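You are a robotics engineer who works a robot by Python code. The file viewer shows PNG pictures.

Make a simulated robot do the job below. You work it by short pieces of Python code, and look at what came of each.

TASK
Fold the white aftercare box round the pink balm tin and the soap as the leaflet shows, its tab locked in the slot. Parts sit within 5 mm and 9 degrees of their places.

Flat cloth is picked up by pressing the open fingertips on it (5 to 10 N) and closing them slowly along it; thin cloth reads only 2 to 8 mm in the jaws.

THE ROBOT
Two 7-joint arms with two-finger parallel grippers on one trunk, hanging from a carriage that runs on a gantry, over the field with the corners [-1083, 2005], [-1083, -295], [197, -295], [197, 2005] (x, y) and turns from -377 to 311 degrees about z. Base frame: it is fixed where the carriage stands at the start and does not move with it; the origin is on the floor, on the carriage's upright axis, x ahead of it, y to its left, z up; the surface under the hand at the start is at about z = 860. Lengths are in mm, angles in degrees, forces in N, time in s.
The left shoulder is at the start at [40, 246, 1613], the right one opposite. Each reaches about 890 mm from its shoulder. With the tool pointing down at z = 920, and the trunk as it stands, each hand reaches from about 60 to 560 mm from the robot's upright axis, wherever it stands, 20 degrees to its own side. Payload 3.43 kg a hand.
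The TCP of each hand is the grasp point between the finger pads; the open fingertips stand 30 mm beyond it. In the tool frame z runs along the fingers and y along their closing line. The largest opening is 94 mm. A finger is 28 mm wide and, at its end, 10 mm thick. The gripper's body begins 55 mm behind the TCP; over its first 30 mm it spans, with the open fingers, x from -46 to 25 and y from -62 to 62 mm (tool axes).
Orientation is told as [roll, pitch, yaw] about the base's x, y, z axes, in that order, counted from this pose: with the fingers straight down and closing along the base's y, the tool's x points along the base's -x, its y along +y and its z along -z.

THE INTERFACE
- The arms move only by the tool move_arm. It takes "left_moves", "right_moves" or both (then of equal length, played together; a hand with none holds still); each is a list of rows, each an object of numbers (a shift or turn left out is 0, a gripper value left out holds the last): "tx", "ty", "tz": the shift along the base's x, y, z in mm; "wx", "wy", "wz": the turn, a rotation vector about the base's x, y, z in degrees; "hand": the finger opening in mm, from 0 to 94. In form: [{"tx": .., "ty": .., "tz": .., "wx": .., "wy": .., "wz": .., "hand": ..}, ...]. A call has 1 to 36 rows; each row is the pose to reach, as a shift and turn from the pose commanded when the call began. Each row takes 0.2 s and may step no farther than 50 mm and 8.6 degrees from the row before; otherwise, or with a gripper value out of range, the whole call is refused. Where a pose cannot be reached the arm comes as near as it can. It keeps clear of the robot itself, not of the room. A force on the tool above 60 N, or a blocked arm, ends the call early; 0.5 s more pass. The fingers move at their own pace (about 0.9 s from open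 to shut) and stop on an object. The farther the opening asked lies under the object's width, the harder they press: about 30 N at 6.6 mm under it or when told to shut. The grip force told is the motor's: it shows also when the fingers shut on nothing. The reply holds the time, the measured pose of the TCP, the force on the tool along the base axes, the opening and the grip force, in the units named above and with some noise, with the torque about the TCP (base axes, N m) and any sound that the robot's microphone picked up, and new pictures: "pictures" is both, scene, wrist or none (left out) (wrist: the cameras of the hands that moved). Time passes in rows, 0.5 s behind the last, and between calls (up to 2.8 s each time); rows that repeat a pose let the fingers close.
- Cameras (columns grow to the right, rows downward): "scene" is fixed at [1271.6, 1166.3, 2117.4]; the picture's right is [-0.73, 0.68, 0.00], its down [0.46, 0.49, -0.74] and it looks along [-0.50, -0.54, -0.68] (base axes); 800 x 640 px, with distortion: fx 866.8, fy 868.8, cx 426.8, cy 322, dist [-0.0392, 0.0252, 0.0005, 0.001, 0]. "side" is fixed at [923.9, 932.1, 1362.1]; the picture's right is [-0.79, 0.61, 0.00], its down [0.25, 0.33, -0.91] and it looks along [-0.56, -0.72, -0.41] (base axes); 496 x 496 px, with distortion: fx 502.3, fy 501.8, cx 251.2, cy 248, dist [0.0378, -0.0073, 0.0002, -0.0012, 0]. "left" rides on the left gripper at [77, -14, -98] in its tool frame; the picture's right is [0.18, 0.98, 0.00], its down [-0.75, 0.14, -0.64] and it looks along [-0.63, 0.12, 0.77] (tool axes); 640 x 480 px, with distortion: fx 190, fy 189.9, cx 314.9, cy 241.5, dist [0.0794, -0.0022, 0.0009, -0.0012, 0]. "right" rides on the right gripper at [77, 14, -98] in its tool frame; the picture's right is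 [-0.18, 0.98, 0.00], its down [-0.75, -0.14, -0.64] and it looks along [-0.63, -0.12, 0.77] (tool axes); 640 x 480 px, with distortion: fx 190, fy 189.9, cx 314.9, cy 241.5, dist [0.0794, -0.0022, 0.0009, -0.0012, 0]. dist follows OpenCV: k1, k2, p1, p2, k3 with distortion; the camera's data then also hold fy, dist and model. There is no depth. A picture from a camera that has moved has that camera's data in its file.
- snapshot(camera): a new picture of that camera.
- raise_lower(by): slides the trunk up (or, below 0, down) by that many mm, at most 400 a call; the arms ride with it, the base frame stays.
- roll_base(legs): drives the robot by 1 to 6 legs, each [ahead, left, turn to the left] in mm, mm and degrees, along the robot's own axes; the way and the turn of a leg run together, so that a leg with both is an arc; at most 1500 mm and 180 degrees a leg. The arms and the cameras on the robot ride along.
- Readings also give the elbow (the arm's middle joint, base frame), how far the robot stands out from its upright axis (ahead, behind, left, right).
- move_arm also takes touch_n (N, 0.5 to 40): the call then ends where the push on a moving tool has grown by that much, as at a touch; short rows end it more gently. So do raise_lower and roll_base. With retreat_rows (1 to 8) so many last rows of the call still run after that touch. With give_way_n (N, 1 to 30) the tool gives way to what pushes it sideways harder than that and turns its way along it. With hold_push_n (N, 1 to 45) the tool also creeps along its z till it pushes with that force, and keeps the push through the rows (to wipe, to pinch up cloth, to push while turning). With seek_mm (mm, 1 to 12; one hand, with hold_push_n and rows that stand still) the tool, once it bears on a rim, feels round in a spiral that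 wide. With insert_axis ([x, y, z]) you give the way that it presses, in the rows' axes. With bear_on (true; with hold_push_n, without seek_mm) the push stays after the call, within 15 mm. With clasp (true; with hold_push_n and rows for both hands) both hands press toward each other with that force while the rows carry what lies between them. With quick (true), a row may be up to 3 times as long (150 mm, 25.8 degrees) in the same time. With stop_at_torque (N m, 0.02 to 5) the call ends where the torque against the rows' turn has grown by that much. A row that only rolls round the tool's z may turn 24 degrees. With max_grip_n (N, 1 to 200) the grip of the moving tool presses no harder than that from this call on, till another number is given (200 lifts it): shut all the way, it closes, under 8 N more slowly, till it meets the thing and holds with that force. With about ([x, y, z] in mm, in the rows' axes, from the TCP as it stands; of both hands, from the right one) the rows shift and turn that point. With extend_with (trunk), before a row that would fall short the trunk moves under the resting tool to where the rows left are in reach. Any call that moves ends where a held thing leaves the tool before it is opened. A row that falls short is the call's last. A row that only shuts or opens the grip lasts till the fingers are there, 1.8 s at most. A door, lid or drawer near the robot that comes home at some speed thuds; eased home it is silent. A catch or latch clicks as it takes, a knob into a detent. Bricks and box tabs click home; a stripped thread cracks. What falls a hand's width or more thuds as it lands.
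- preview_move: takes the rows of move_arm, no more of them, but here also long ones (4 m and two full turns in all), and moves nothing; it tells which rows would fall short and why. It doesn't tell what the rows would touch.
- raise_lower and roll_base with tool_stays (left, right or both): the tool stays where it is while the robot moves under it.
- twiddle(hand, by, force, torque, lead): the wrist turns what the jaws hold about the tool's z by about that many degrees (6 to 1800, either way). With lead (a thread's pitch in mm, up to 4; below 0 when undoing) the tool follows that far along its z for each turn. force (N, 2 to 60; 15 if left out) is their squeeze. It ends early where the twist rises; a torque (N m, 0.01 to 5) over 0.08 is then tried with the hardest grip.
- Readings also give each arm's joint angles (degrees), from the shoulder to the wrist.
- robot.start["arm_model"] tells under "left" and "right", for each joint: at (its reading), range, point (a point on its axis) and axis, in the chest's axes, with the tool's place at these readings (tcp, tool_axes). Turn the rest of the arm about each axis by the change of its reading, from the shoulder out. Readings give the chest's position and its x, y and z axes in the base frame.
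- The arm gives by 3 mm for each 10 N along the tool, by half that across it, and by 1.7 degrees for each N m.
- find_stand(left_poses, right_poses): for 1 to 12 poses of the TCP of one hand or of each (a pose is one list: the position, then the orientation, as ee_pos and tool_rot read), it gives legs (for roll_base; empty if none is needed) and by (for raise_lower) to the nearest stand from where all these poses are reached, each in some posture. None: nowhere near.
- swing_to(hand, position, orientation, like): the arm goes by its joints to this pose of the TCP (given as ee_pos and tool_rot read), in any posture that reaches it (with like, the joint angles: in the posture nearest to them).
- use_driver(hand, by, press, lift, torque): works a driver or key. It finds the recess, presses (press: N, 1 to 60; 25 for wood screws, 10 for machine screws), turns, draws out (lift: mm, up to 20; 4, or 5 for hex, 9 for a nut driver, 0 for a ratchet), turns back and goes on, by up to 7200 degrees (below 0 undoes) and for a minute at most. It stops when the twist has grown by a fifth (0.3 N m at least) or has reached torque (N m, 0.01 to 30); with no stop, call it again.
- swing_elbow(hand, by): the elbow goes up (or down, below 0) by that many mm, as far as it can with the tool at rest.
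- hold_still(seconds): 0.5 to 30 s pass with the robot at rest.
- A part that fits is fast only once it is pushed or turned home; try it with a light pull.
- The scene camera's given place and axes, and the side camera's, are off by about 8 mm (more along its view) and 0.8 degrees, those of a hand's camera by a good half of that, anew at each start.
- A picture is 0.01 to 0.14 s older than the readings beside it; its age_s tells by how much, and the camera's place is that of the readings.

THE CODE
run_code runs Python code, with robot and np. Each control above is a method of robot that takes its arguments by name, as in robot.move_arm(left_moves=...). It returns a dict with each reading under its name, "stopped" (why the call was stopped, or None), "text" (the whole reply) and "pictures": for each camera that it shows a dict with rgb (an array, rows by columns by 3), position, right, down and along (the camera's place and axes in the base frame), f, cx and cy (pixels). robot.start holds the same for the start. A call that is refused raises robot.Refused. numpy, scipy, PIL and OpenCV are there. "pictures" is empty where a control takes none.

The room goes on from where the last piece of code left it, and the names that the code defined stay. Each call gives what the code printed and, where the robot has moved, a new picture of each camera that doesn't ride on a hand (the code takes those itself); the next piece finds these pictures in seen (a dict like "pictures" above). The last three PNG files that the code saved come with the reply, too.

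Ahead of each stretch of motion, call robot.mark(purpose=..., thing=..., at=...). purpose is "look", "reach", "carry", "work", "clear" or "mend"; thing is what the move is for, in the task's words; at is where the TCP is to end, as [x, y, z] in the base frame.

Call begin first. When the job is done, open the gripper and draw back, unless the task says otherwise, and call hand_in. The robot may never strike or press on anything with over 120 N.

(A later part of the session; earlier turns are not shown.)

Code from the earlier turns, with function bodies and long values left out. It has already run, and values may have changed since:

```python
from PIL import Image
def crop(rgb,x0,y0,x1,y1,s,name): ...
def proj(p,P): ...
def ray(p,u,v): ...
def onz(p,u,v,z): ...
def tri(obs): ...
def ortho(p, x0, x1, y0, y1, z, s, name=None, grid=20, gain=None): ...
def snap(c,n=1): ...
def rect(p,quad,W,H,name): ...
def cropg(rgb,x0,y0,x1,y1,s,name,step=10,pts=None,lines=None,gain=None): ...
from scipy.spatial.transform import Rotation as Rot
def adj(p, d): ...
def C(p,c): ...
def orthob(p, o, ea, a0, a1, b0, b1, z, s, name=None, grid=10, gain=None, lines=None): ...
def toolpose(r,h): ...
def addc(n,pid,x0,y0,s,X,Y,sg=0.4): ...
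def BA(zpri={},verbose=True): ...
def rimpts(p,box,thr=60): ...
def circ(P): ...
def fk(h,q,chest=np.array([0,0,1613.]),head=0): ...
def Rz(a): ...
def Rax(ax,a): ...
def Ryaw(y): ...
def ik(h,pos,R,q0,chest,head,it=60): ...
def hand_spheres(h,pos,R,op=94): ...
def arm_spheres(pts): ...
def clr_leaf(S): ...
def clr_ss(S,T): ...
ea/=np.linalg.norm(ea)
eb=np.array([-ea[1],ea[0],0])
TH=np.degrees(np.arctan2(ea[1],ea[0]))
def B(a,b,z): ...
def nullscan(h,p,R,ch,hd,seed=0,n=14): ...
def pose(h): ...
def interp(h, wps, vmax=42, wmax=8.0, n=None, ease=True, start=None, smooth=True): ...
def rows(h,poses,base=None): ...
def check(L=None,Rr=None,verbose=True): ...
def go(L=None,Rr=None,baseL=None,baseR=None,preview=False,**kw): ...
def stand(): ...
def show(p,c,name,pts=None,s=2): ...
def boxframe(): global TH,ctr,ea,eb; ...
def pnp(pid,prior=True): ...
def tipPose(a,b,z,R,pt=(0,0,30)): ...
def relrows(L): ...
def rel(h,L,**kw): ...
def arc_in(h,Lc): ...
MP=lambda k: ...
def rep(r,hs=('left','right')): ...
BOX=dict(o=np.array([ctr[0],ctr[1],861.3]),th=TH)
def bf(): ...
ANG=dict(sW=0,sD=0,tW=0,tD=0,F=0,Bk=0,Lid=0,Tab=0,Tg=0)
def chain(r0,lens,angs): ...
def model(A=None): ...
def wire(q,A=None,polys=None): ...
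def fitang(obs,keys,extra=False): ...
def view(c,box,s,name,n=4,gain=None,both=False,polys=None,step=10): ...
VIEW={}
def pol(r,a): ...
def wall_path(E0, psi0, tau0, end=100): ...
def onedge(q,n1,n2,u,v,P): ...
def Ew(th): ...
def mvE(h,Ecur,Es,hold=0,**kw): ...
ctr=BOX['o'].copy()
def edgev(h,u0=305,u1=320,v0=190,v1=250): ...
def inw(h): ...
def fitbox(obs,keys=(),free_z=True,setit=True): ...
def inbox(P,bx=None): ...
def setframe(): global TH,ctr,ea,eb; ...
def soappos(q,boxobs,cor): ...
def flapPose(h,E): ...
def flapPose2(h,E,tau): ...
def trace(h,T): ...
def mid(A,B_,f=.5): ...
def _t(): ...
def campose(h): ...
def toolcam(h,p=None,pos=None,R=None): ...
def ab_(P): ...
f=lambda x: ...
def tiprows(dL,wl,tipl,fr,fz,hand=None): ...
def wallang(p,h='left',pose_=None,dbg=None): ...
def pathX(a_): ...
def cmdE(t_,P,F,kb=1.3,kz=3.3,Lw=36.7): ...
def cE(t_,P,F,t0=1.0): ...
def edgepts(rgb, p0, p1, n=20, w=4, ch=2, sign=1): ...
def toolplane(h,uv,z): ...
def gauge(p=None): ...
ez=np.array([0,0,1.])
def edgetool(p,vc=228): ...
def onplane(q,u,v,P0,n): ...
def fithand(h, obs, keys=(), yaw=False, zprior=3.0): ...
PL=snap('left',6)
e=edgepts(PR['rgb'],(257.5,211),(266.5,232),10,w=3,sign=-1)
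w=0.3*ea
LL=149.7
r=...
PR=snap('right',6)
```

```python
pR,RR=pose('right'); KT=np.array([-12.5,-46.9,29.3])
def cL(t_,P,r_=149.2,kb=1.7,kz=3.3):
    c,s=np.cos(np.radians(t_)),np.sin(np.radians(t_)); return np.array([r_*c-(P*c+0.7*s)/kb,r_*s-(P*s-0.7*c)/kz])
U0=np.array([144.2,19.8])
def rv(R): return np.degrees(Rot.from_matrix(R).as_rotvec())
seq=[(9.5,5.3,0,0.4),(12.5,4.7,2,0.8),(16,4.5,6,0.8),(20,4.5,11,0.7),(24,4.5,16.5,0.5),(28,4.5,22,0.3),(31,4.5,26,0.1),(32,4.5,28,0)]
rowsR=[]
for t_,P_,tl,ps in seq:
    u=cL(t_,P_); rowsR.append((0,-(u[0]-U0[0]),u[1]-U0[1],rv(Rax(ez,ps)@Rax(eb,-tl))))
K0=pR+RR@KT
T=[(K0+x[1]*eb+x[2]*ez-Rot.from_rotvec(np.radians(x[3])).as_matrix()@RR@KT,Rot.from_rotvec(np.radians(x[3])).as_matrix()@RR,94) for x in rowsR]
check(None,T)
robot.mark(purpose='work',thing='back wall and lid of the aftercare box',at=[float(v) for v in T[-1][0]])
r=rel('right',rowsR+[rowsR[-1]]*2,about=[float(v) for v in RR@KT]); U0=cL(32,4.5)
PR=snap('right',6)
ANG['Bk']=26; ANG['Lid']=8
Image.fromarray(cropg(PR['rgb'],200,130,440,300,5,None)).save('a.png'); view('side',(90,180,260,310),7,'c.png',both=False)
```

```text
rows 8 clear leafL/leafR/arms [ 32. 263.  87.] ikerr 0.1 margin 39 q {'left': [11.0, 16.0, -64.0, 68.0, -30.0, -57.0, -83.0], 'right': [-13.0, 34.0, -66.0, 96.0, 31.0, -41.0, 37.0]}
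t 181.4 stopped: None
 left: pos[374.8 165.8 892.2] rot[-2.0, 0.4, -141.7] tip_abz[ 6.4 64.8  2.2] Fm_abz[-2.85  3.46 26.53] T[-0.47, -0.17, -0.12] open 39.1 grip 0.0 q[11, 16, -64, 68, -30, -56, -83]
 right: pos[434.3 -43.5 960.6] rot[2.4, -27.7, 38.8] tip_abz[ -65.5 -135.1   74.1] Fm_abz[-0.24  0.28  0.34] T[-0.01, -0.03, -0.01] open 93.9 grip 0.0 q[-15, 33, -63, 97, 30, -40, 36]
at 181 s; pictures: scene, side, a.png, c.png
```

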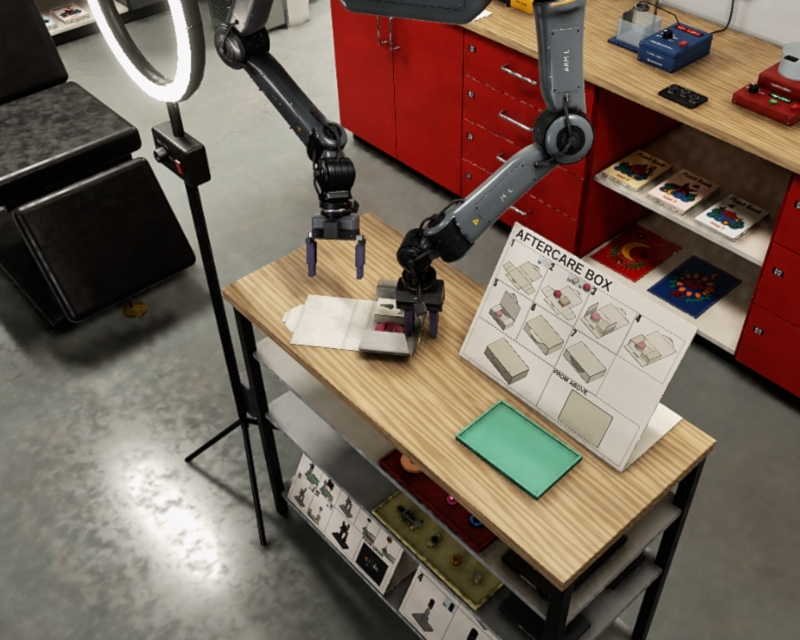

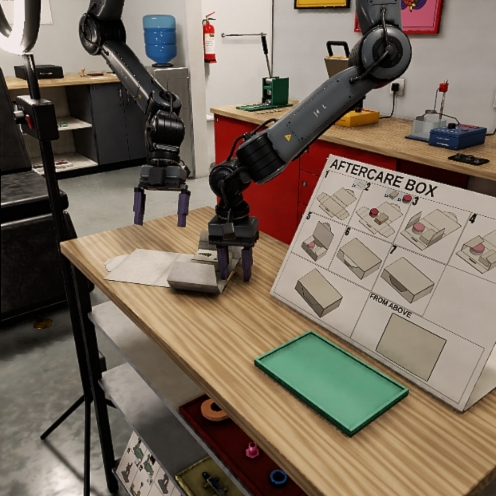

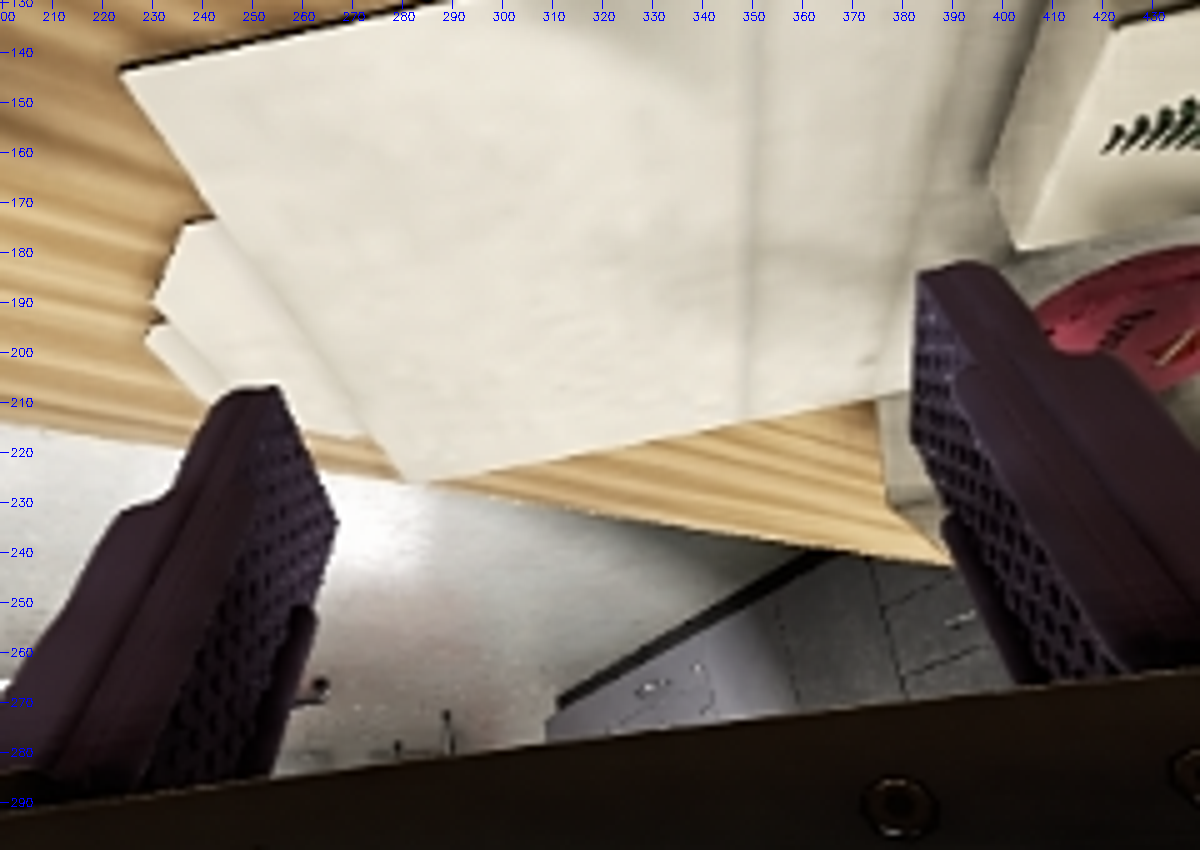

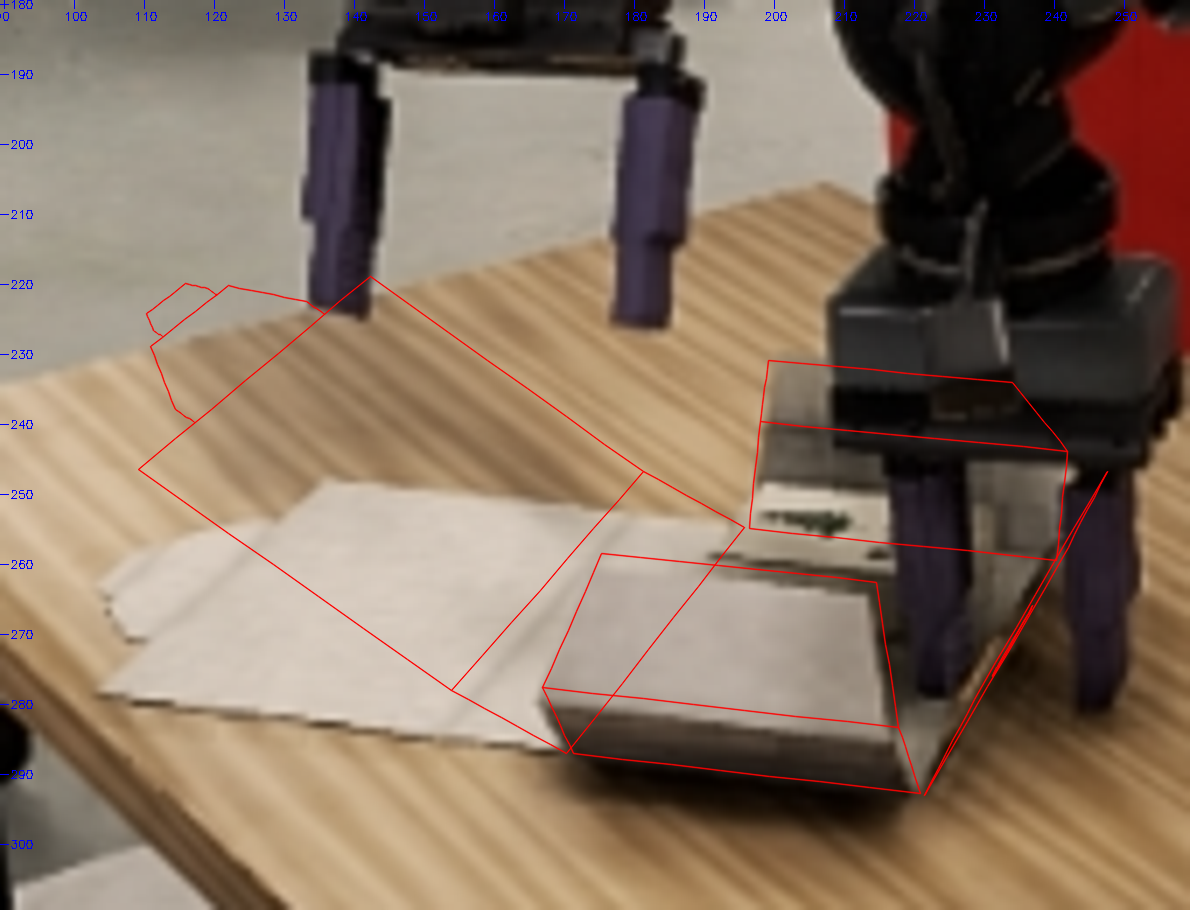

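```python
ANG['Bk']=0; ANG['Lid']=0; ANG['F']=68
q=view('side',(95,235,255,305),12,'c.png',n=10,both=False)
Image.fromarray(cropg(PR['rgb'],200,80,460,240,6,None)).save('a.png')
view('scene',(275,285,435,365),10,'b.png',n=8)
```

```text
at 181 s; pictures: c.png, a.png, b.png
```

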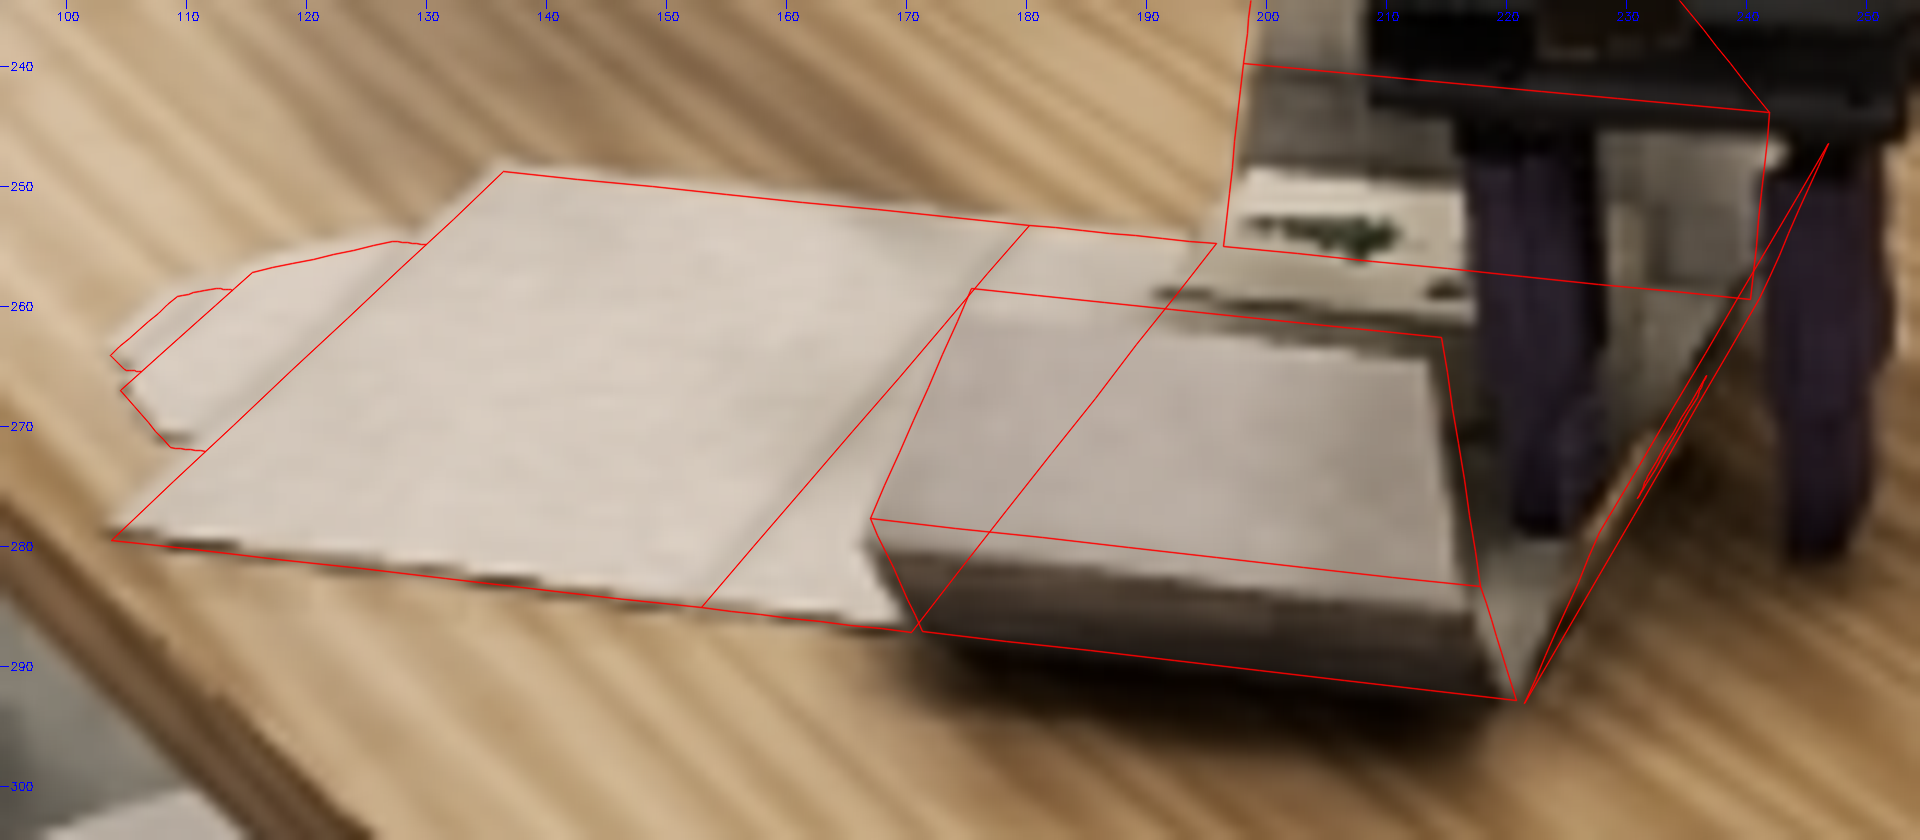

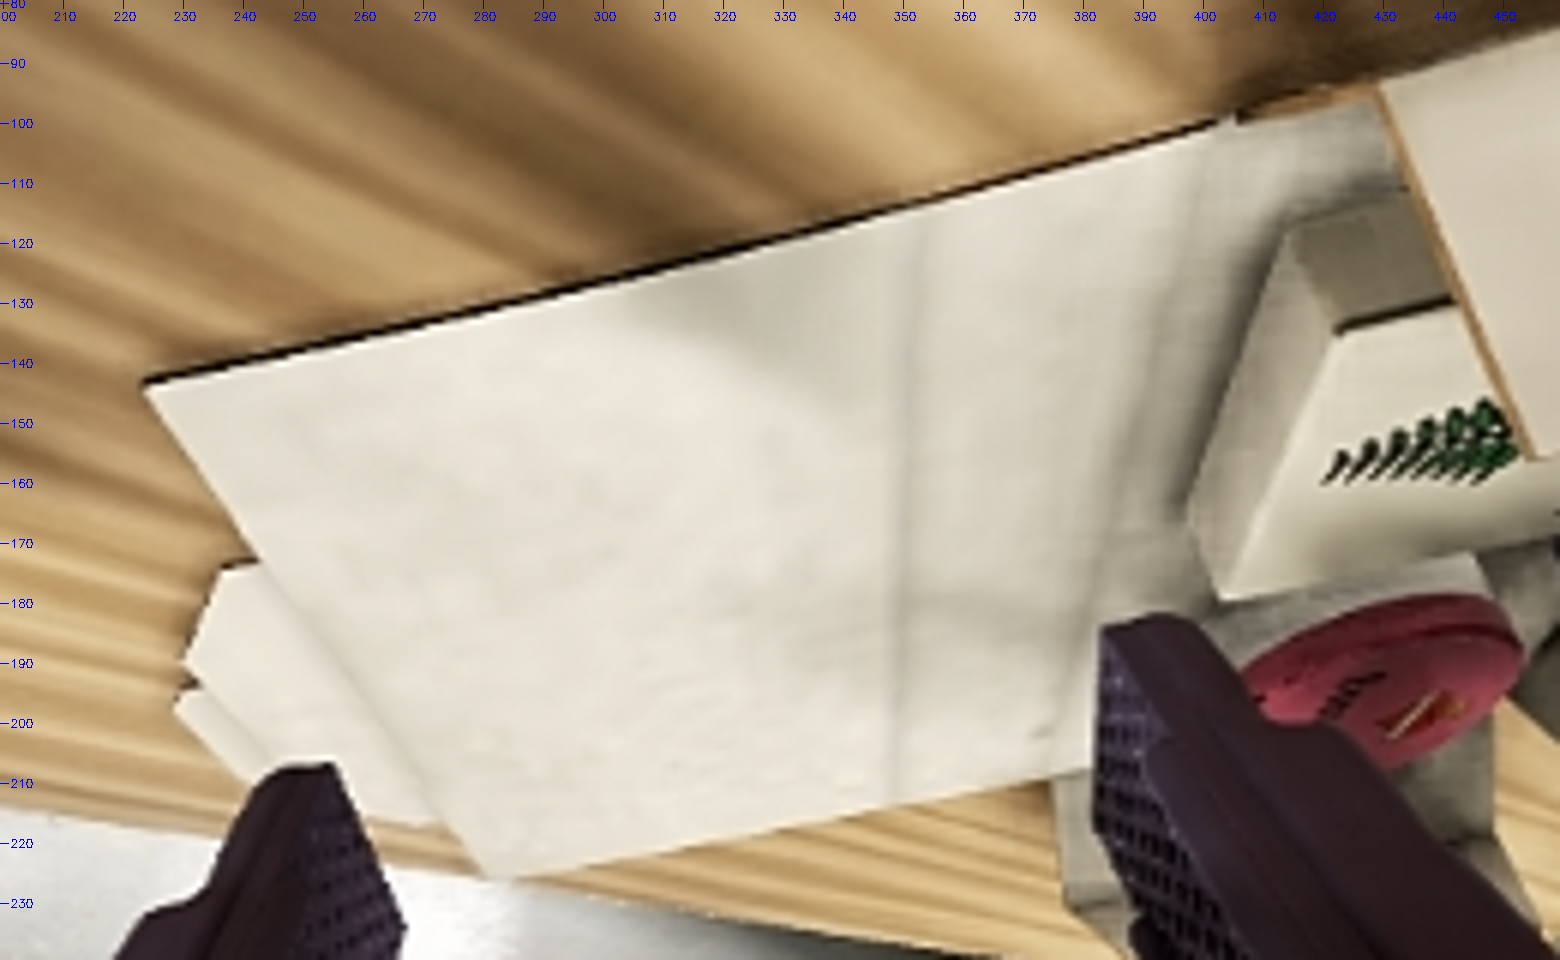

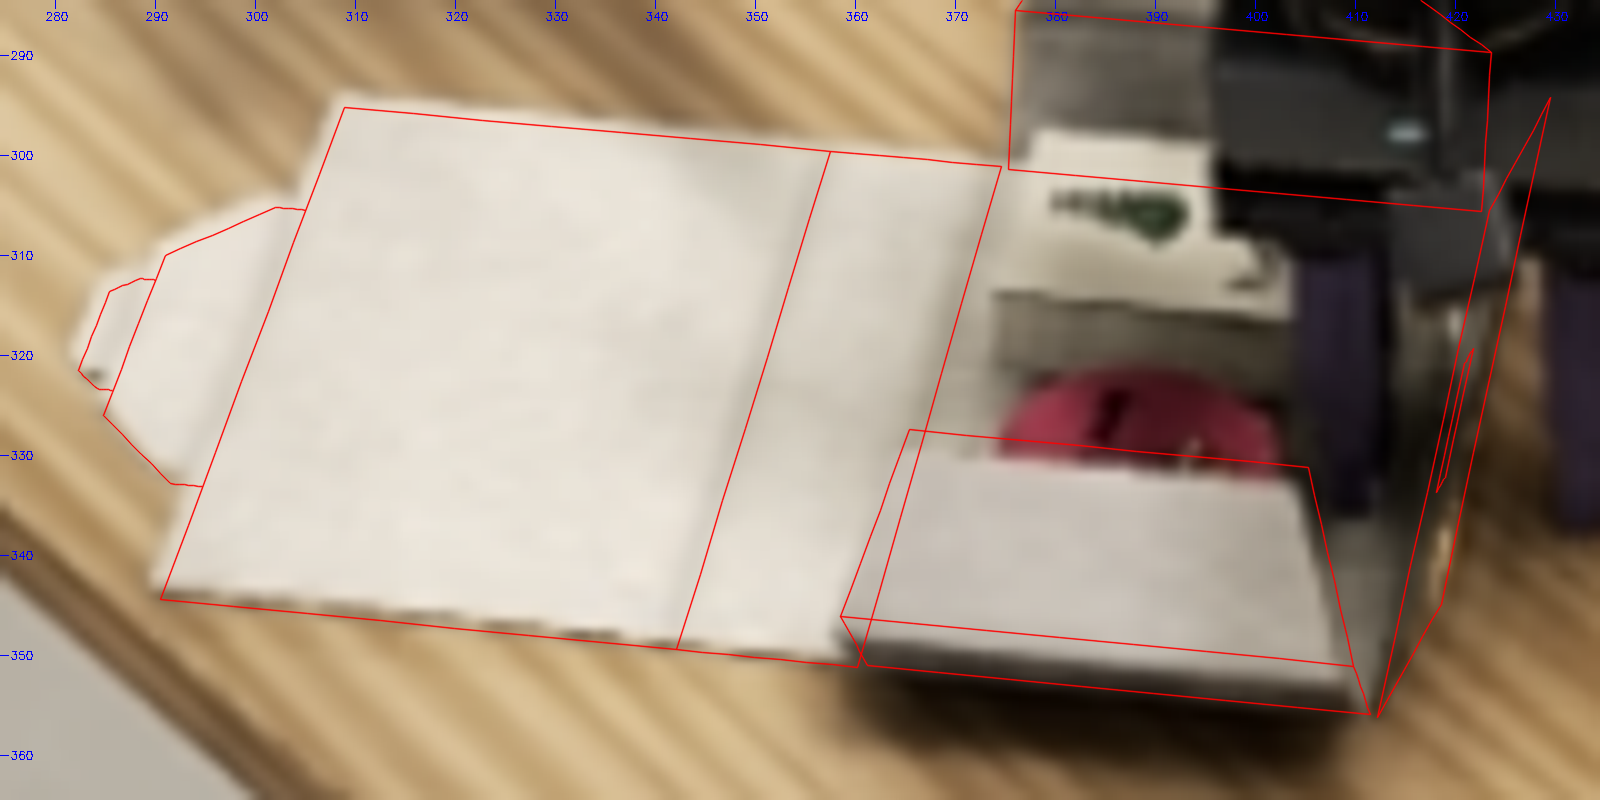

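```python
ANG['Lid']=0.5
x=fithand('right',[('b2S',223.2,143.8),('b2T',281.0,226.0),('tb0S',242.5,173.0),('t0B',374.5,209.7),('s0B',405.5,100.2),('tg2S',228.5,198)],keys=('Lid',),yaw=True)
sd=VIEW['side']; sc=VIEW['scene']
fitbox([(sd,'b2T',103.2,278.3),(sd,'b2S',135.8,247.9),(sd,'t0B',170.3,286.6),(sd,'t0F',220.5,292.6),(sc,'b2T',289.3,343.3),(sc,'b2S',307.7,293.8),(sc,'t0B',360,350.7)],free_z=False,setit=False)
```

```text
right offset [2.3 2.5 1.4 0.2] true tip [ -63.2 -132.5   75.4] {'Lid': np.float64(0.2)} res [-0.6 -0.7  0.6  1.3  1.2 -0.   0.1  0.  -0.4  0.1 -0.4 -0.2]
shift a,b,z,th [-1.71 -2.47  0.   -0.06] {} res [-0.2  0.2  0.   0.1  0.2 -0.1 -0.6 -0.3  0.2  0.   0.3  0.4  0.1 -0.4]
at 181 s; pictures: none, as the robot has not moved
```

```python
BOX['o']=BOX['o']-1.7*ea-2.2*eb; setframe() if 'setframe' in dir() else None
print(ctr,BOX,TH)
pr_,Rr_=pose('right'); wl=rv(Rax(ea,1.9)@Ryaw(TH)@Rr_.T); tipr=Rr_@np.array([0,0,30.])
Rw_=tiprows(np.array([-0.2,-28.0,-69.0]),wl,tipr,[0.17,0.42,0.67,0.87,0.97,1],[0.08,0.3,0.57,0.8,0.94,1])
robot.mark(purpose='mend',thing='lid of the aftercare box',at=[float(v) for v in pr_+tipr-28*eb+[0,0,30-69]])
r=rel('right',Rw_)
PR=snap('right',6); Image.fromarray(cropg(PR['rgb'],230,170,330,290,9,None)).save('a.png')
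def lidedge(p,z=28.6):
    g=p['rgb']; e=edgepts(g,(300,192),(345,183),10,w=9,sign=1); c=np.polyfit(e[:,0],e[:,1],1)
    return c
print(lidedge(PR))
```

```text
[410.22522467 109.59896211 861.3       ] {'o': array([410.22522467, 109.59896211, 861.3       ]), 'th': np.float64(39.04230449987676)} 39.04230449987676
t 182.9 stopped: None
 left: pos[376.  165.5 893. ] rot[-2.0, 0.4, -141.6] tip_abz[ 8.9 66.   3. ] F_abz[-2.68  3.84 24.9 ] T[-0.46, -0.18, -0.1] open 39.1 grip 0.1 q[11, 16, -64, 68, -30, -56, -83]
 right: pos[462.1 -54.6 896.8] rot[1.7, -0.3, 39.2] tip_abz[ -63.  -159.3    6.8] F_abz[-0.12  0.48 -0.4 ] T[0.02, 0.0, -0.05] open 93.9 grip 0.0 q[-9, 22, -40, 80, -20, -56, 52]
[-1.94253409e-01  2.48640894e+02]
at 183 s; pictures: scene, side, a.png
```

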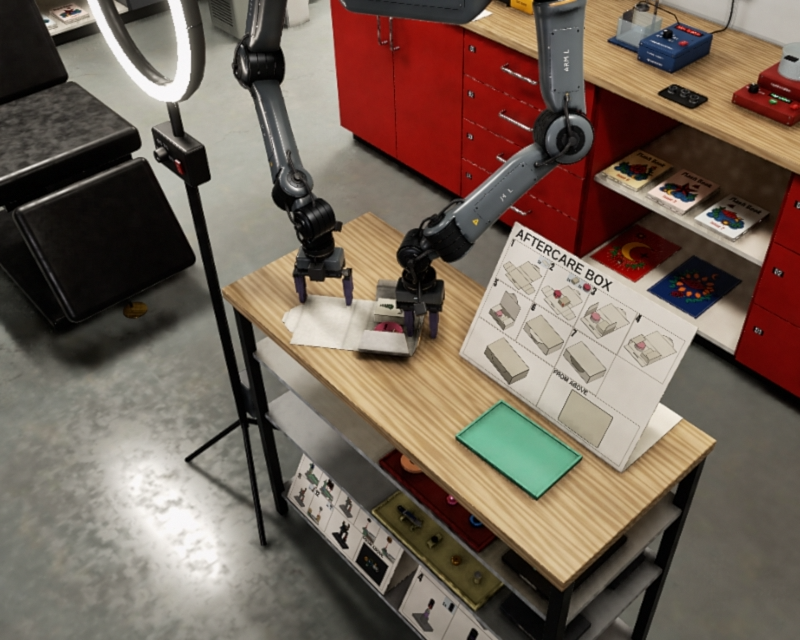

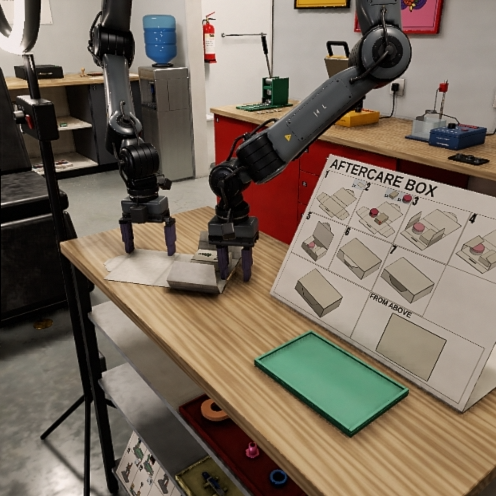

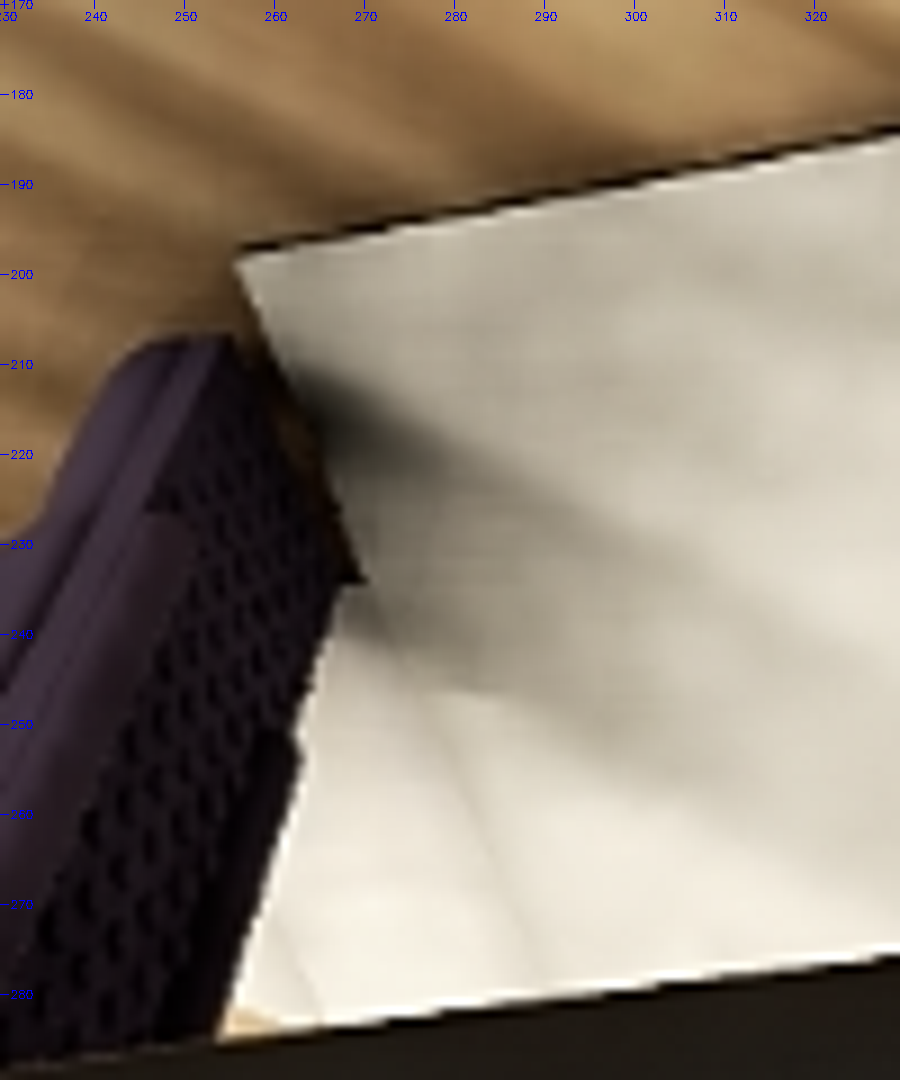

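```python
pr_,Rr_=pose('right'); q=toolcam('right',PR); tip=pr_+30*Rr_[:,2]
for dz in(3.5,5,6.5):
    zb=tip[2]-dz; print(dz,[ab_(onz(q,u,v,zb)) for u,v in[(255.6,198.2),(270,234.3),(290,278)]])
```

```text
3.5 [array([-19.2, -44.6]), array([ 15. , -45.5]), array([ 74.5, -44.2])]
5 [array([-18.5, -45.1]), array([ 16. , -46.1]), array([ 76.2, -44.8])]
6.5 [array([-17.9, -45.7]), array([ 17. , -46.7]), array([ 78. , -45.4])]
at 183 s; pictures: none, as the robot has not moved
```

```python
robot.mark(purpose='reach',thing='lid of the aftercare box',at=[float(v) for v in pose('right')[0]-[0,0,5]])
r=rel('right',[(-1.5,-1.3,-2),(-2,-1.3,-4),(-2,-1.3,-5.5),(-2,-1.3,-7),(-2,-1.3,-8.5),(-2,-1.3,-10)],touch_n=2.5)
PR=snap('right',6); Image.fromarray(cropg(PR['rgb'],230,170,330,290,9,None)).save('a.png')
e=edgepts(PR['rgb'],(255,203),(258,210),4,w=4,sign=-1); print(toolplane('right',e,28.6).round(1))
```

```text
t 184.2 stopped: stopped in row 4 (right hand): the force on the tool changed by as muc
 left: pos[376.2 165.4 893. ] rot[-2.0, 0.4, -141.6] tip_abz[ 8.9 65.8  3. ] F_abz[-2.21  4.11 26.2 ] T[-0.48, -0.18, -0.13] open 39.2 grip 0.0 q[11, 16, -64, 68, -30, -56, -83]
 right: pos[461.8 -57.6 892.2] rot[1.7, -0.3, 39.2] tip_abz[ -65.1 -161.5    2.2] F_abz[-0.14 -0.01  1.  ] T[-0.01, -0.03, 0.04] open 93.9 grip 0.0 q[-9, 22, -40, 79, -20, -55, 52]
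[[ 17.4 -44.6  28.6]
 [ 15.7 -43.7  28.6]
 [ 13.7 -43.7  28.6]
 [ 11.7 -43.8  28.6]]
at 184 s; pictures: scene, side, a.png
```

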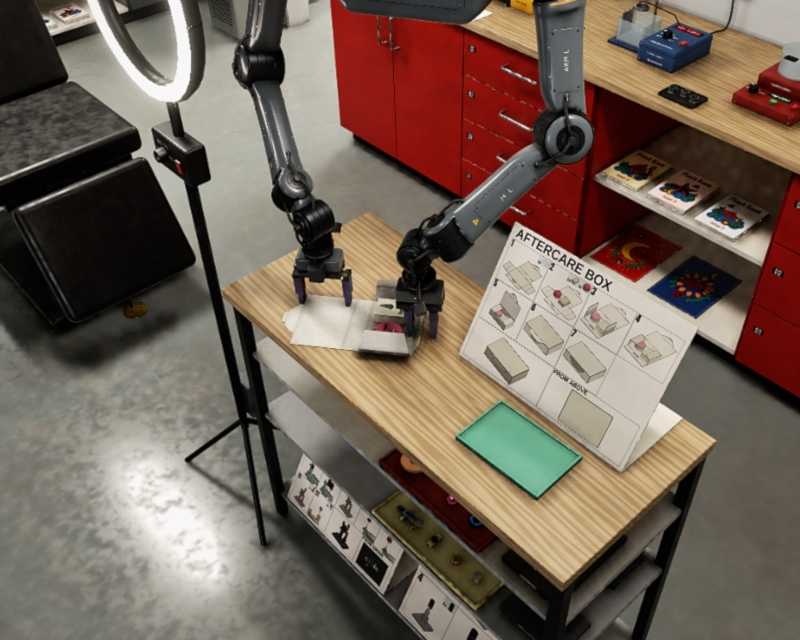

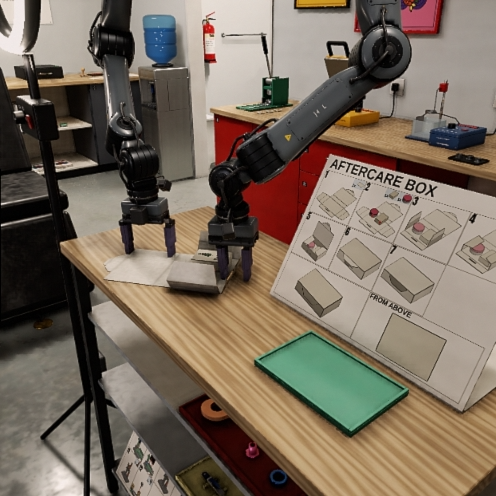

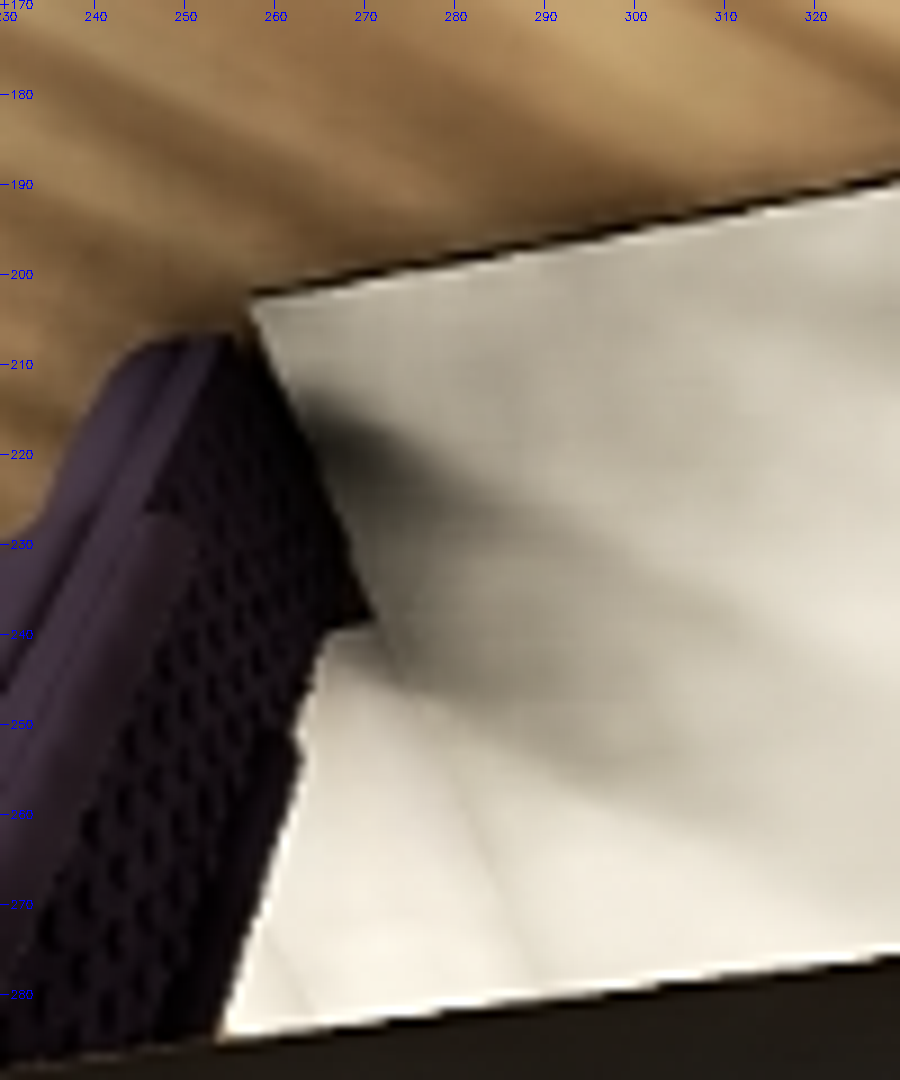

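```python
w=0.2*ea; U0=np.array([149.7+2.3,0.0])
def arcU(h_,rc): return np.array([np.sqrt(rc*rc-h_*h_),h_])
pts=[np.array([149.3,0.4]),np.array([145.9,0.4]),np.array([145.8,0.9]),np.array([145.8,1.8]),arcU(3.5,145.8)]+[arcU(h_,rc) for h_,rc in[(7,145.8),(13,145.7),(21,145.5),(30,145.2),(39,145.0),(48,144.8),(56,144.7),(61,144.7),(61,144.7),(61,144.7)]]
robot.mark(purpose='work',thing='back wall and lid of the aftercare box',at=[float(v) for v in pose('right')[0]+(U0[0]-pts[-1][0]-2)*eb+[0,0,61]])
r=rel('right',[(0,U0[0]-u[0],u[1]-U0[1],w) for u in pts]); U0=pts[-1]
PR=snap('right',6)
ANG['Bk']=8; ANG['Lid']=23
Image.fromarray(cropg(PR['rgb'],230,150,420,290,6,None)).save('a.png'); view('side',(90,190,260,310),7,'c.png',both=False)
print(toolplane('right',edgepts(PR['rgb'],(254.5,205.5),(257,211),4,w=3,sign=-1),28.6).round(1))
```

```text
t 187.2 stopped: None
 left: pos[376.4 165.7 891.8] rot[-2.1, 0.1, -141.8] tip_abz[ 9.1 66.   1.8] Fm_abz[-2.06  4.09 26.42] T[-0.46, -0.17, -0.24] open 38.9 grip 0.1 q[11, 16, -64, 68, -30, -56, -83]
 right: pos[450.9 -42.8 953.6] rot[1.5, -0.3, 39.2] tip_abz[ -64.2 -143.2   63.6] Fm_abz[-0.37 -5.58  2.05] T[-0.15, -0.13, -0.05] open 93.9 grip 0.2 q[-14, 22, -36, 94, -25, -66, 55]
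[[ 15.  -48.   28.6]
 [ 13.9 -46.1  28.6]
 [ 12.4 -45.6  28.6]
 [ 10.7 -46.1  28.6]]
at 187 s; pictures: scene, side, a.png, c.png
```

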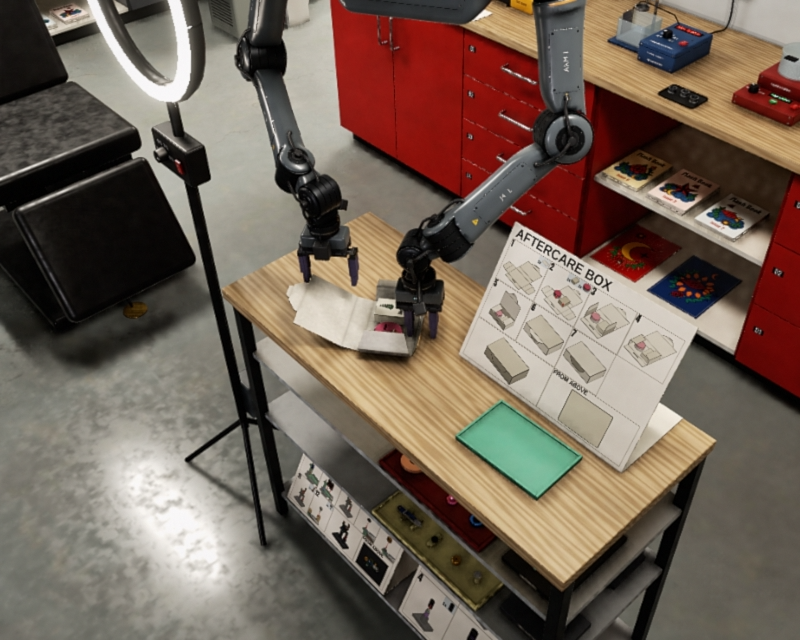

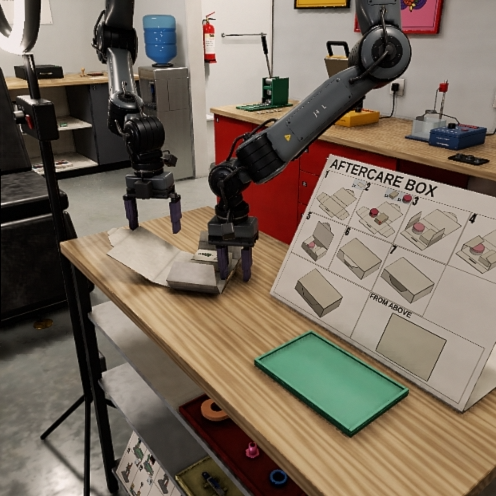

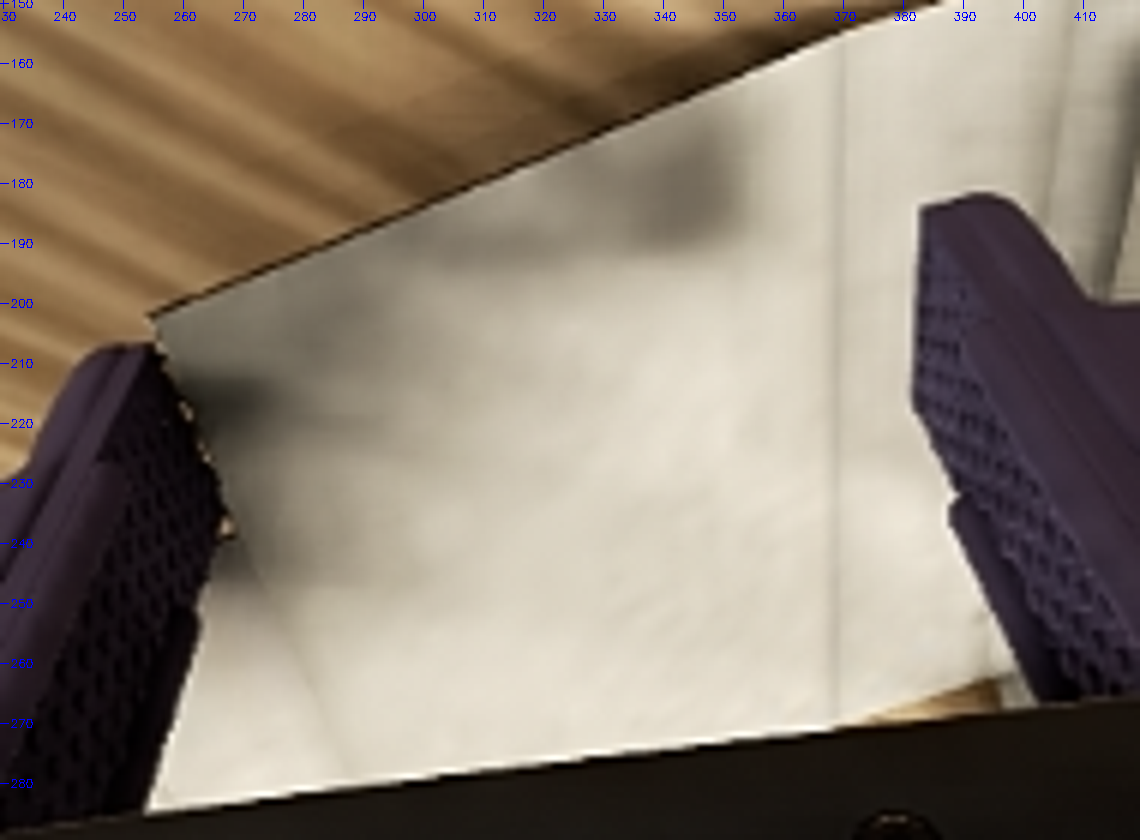

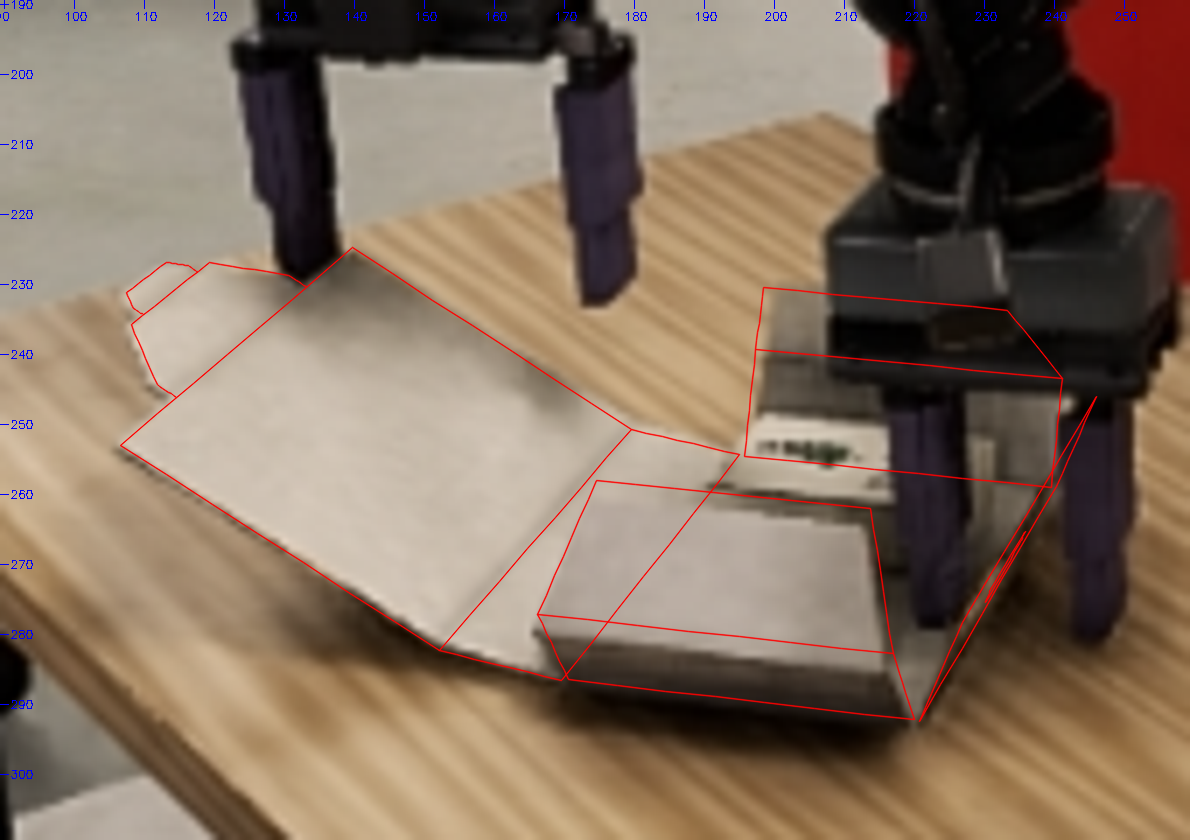

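```python
pts=[pol(rc,t_) for t_,rc in[(28,144.7),(33,144.8),(39,145.0),(45,145.2),(51,145.3),(57,145.3),(62.5,145.3),(66.5,145.3),(68,145.3),(68,145.3),(68,145.3)]]
pR,RR=pose('right')
T=[(pR+(U0[0]-u[0])*eb+(u[1]-U0[1])*ez,RR,94) for u in pts]; check(None,T)
robot.mark(purpose='work',thing='back wall and lid of the aftercare box',at=[float(v) for v in T[-1][0]])
r=rel('right',[(0,U0[0]-u[0],u[1]-U0[1]) for u in pts]); U0=pts[-1]
PR=snap('right',6)
ANG['Bk']=50; ANG['Lid']=24
Image.fromarray(cropg(PR['rgb'],220,130,420,290,6,None)).save('a.png'); view('side',(110,160,260,310),7,'c.png',both=False)
```

```text
rows 11 clear leafL/leafR/arms [ 32. 208.  37.] ikerr 0.0 margin 34 q {'left': [11.0, 16.0, -64.0, 68.0, -31.0, -56.0, -83.0], 'right': [-15.0, 17.0, -40.0, 105.0, -25.0, -81.0, 59.0]}
t 189.5 stopped: None
 left: pos[376.5 165.8 891.8] rot[-2.0, 0.3, -141.7] tip_abz[ 9.4 65.9  1.8] Fm_abz[-1.2   2.92 25.53] T[-0.48, -0.21, -0.15] open 39.3 grip 0.1 q[11, 16, -64, 68, -30, -56, -83]
 right: pos[ 401.2   16.3 1027.8] rot[2.0, -0.2, 39.2] tip_abz[-65.7 -65.7 137.8] Fm_abz[ 0.73 -0.39  0.49] T[-0.03, -0.03, -0.04] open 93.9 grip 0.2 q[-15, 17, -40, 105, -25, -80, 59]
at 190 s; pictures: scene, side, a.png, c.png
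```

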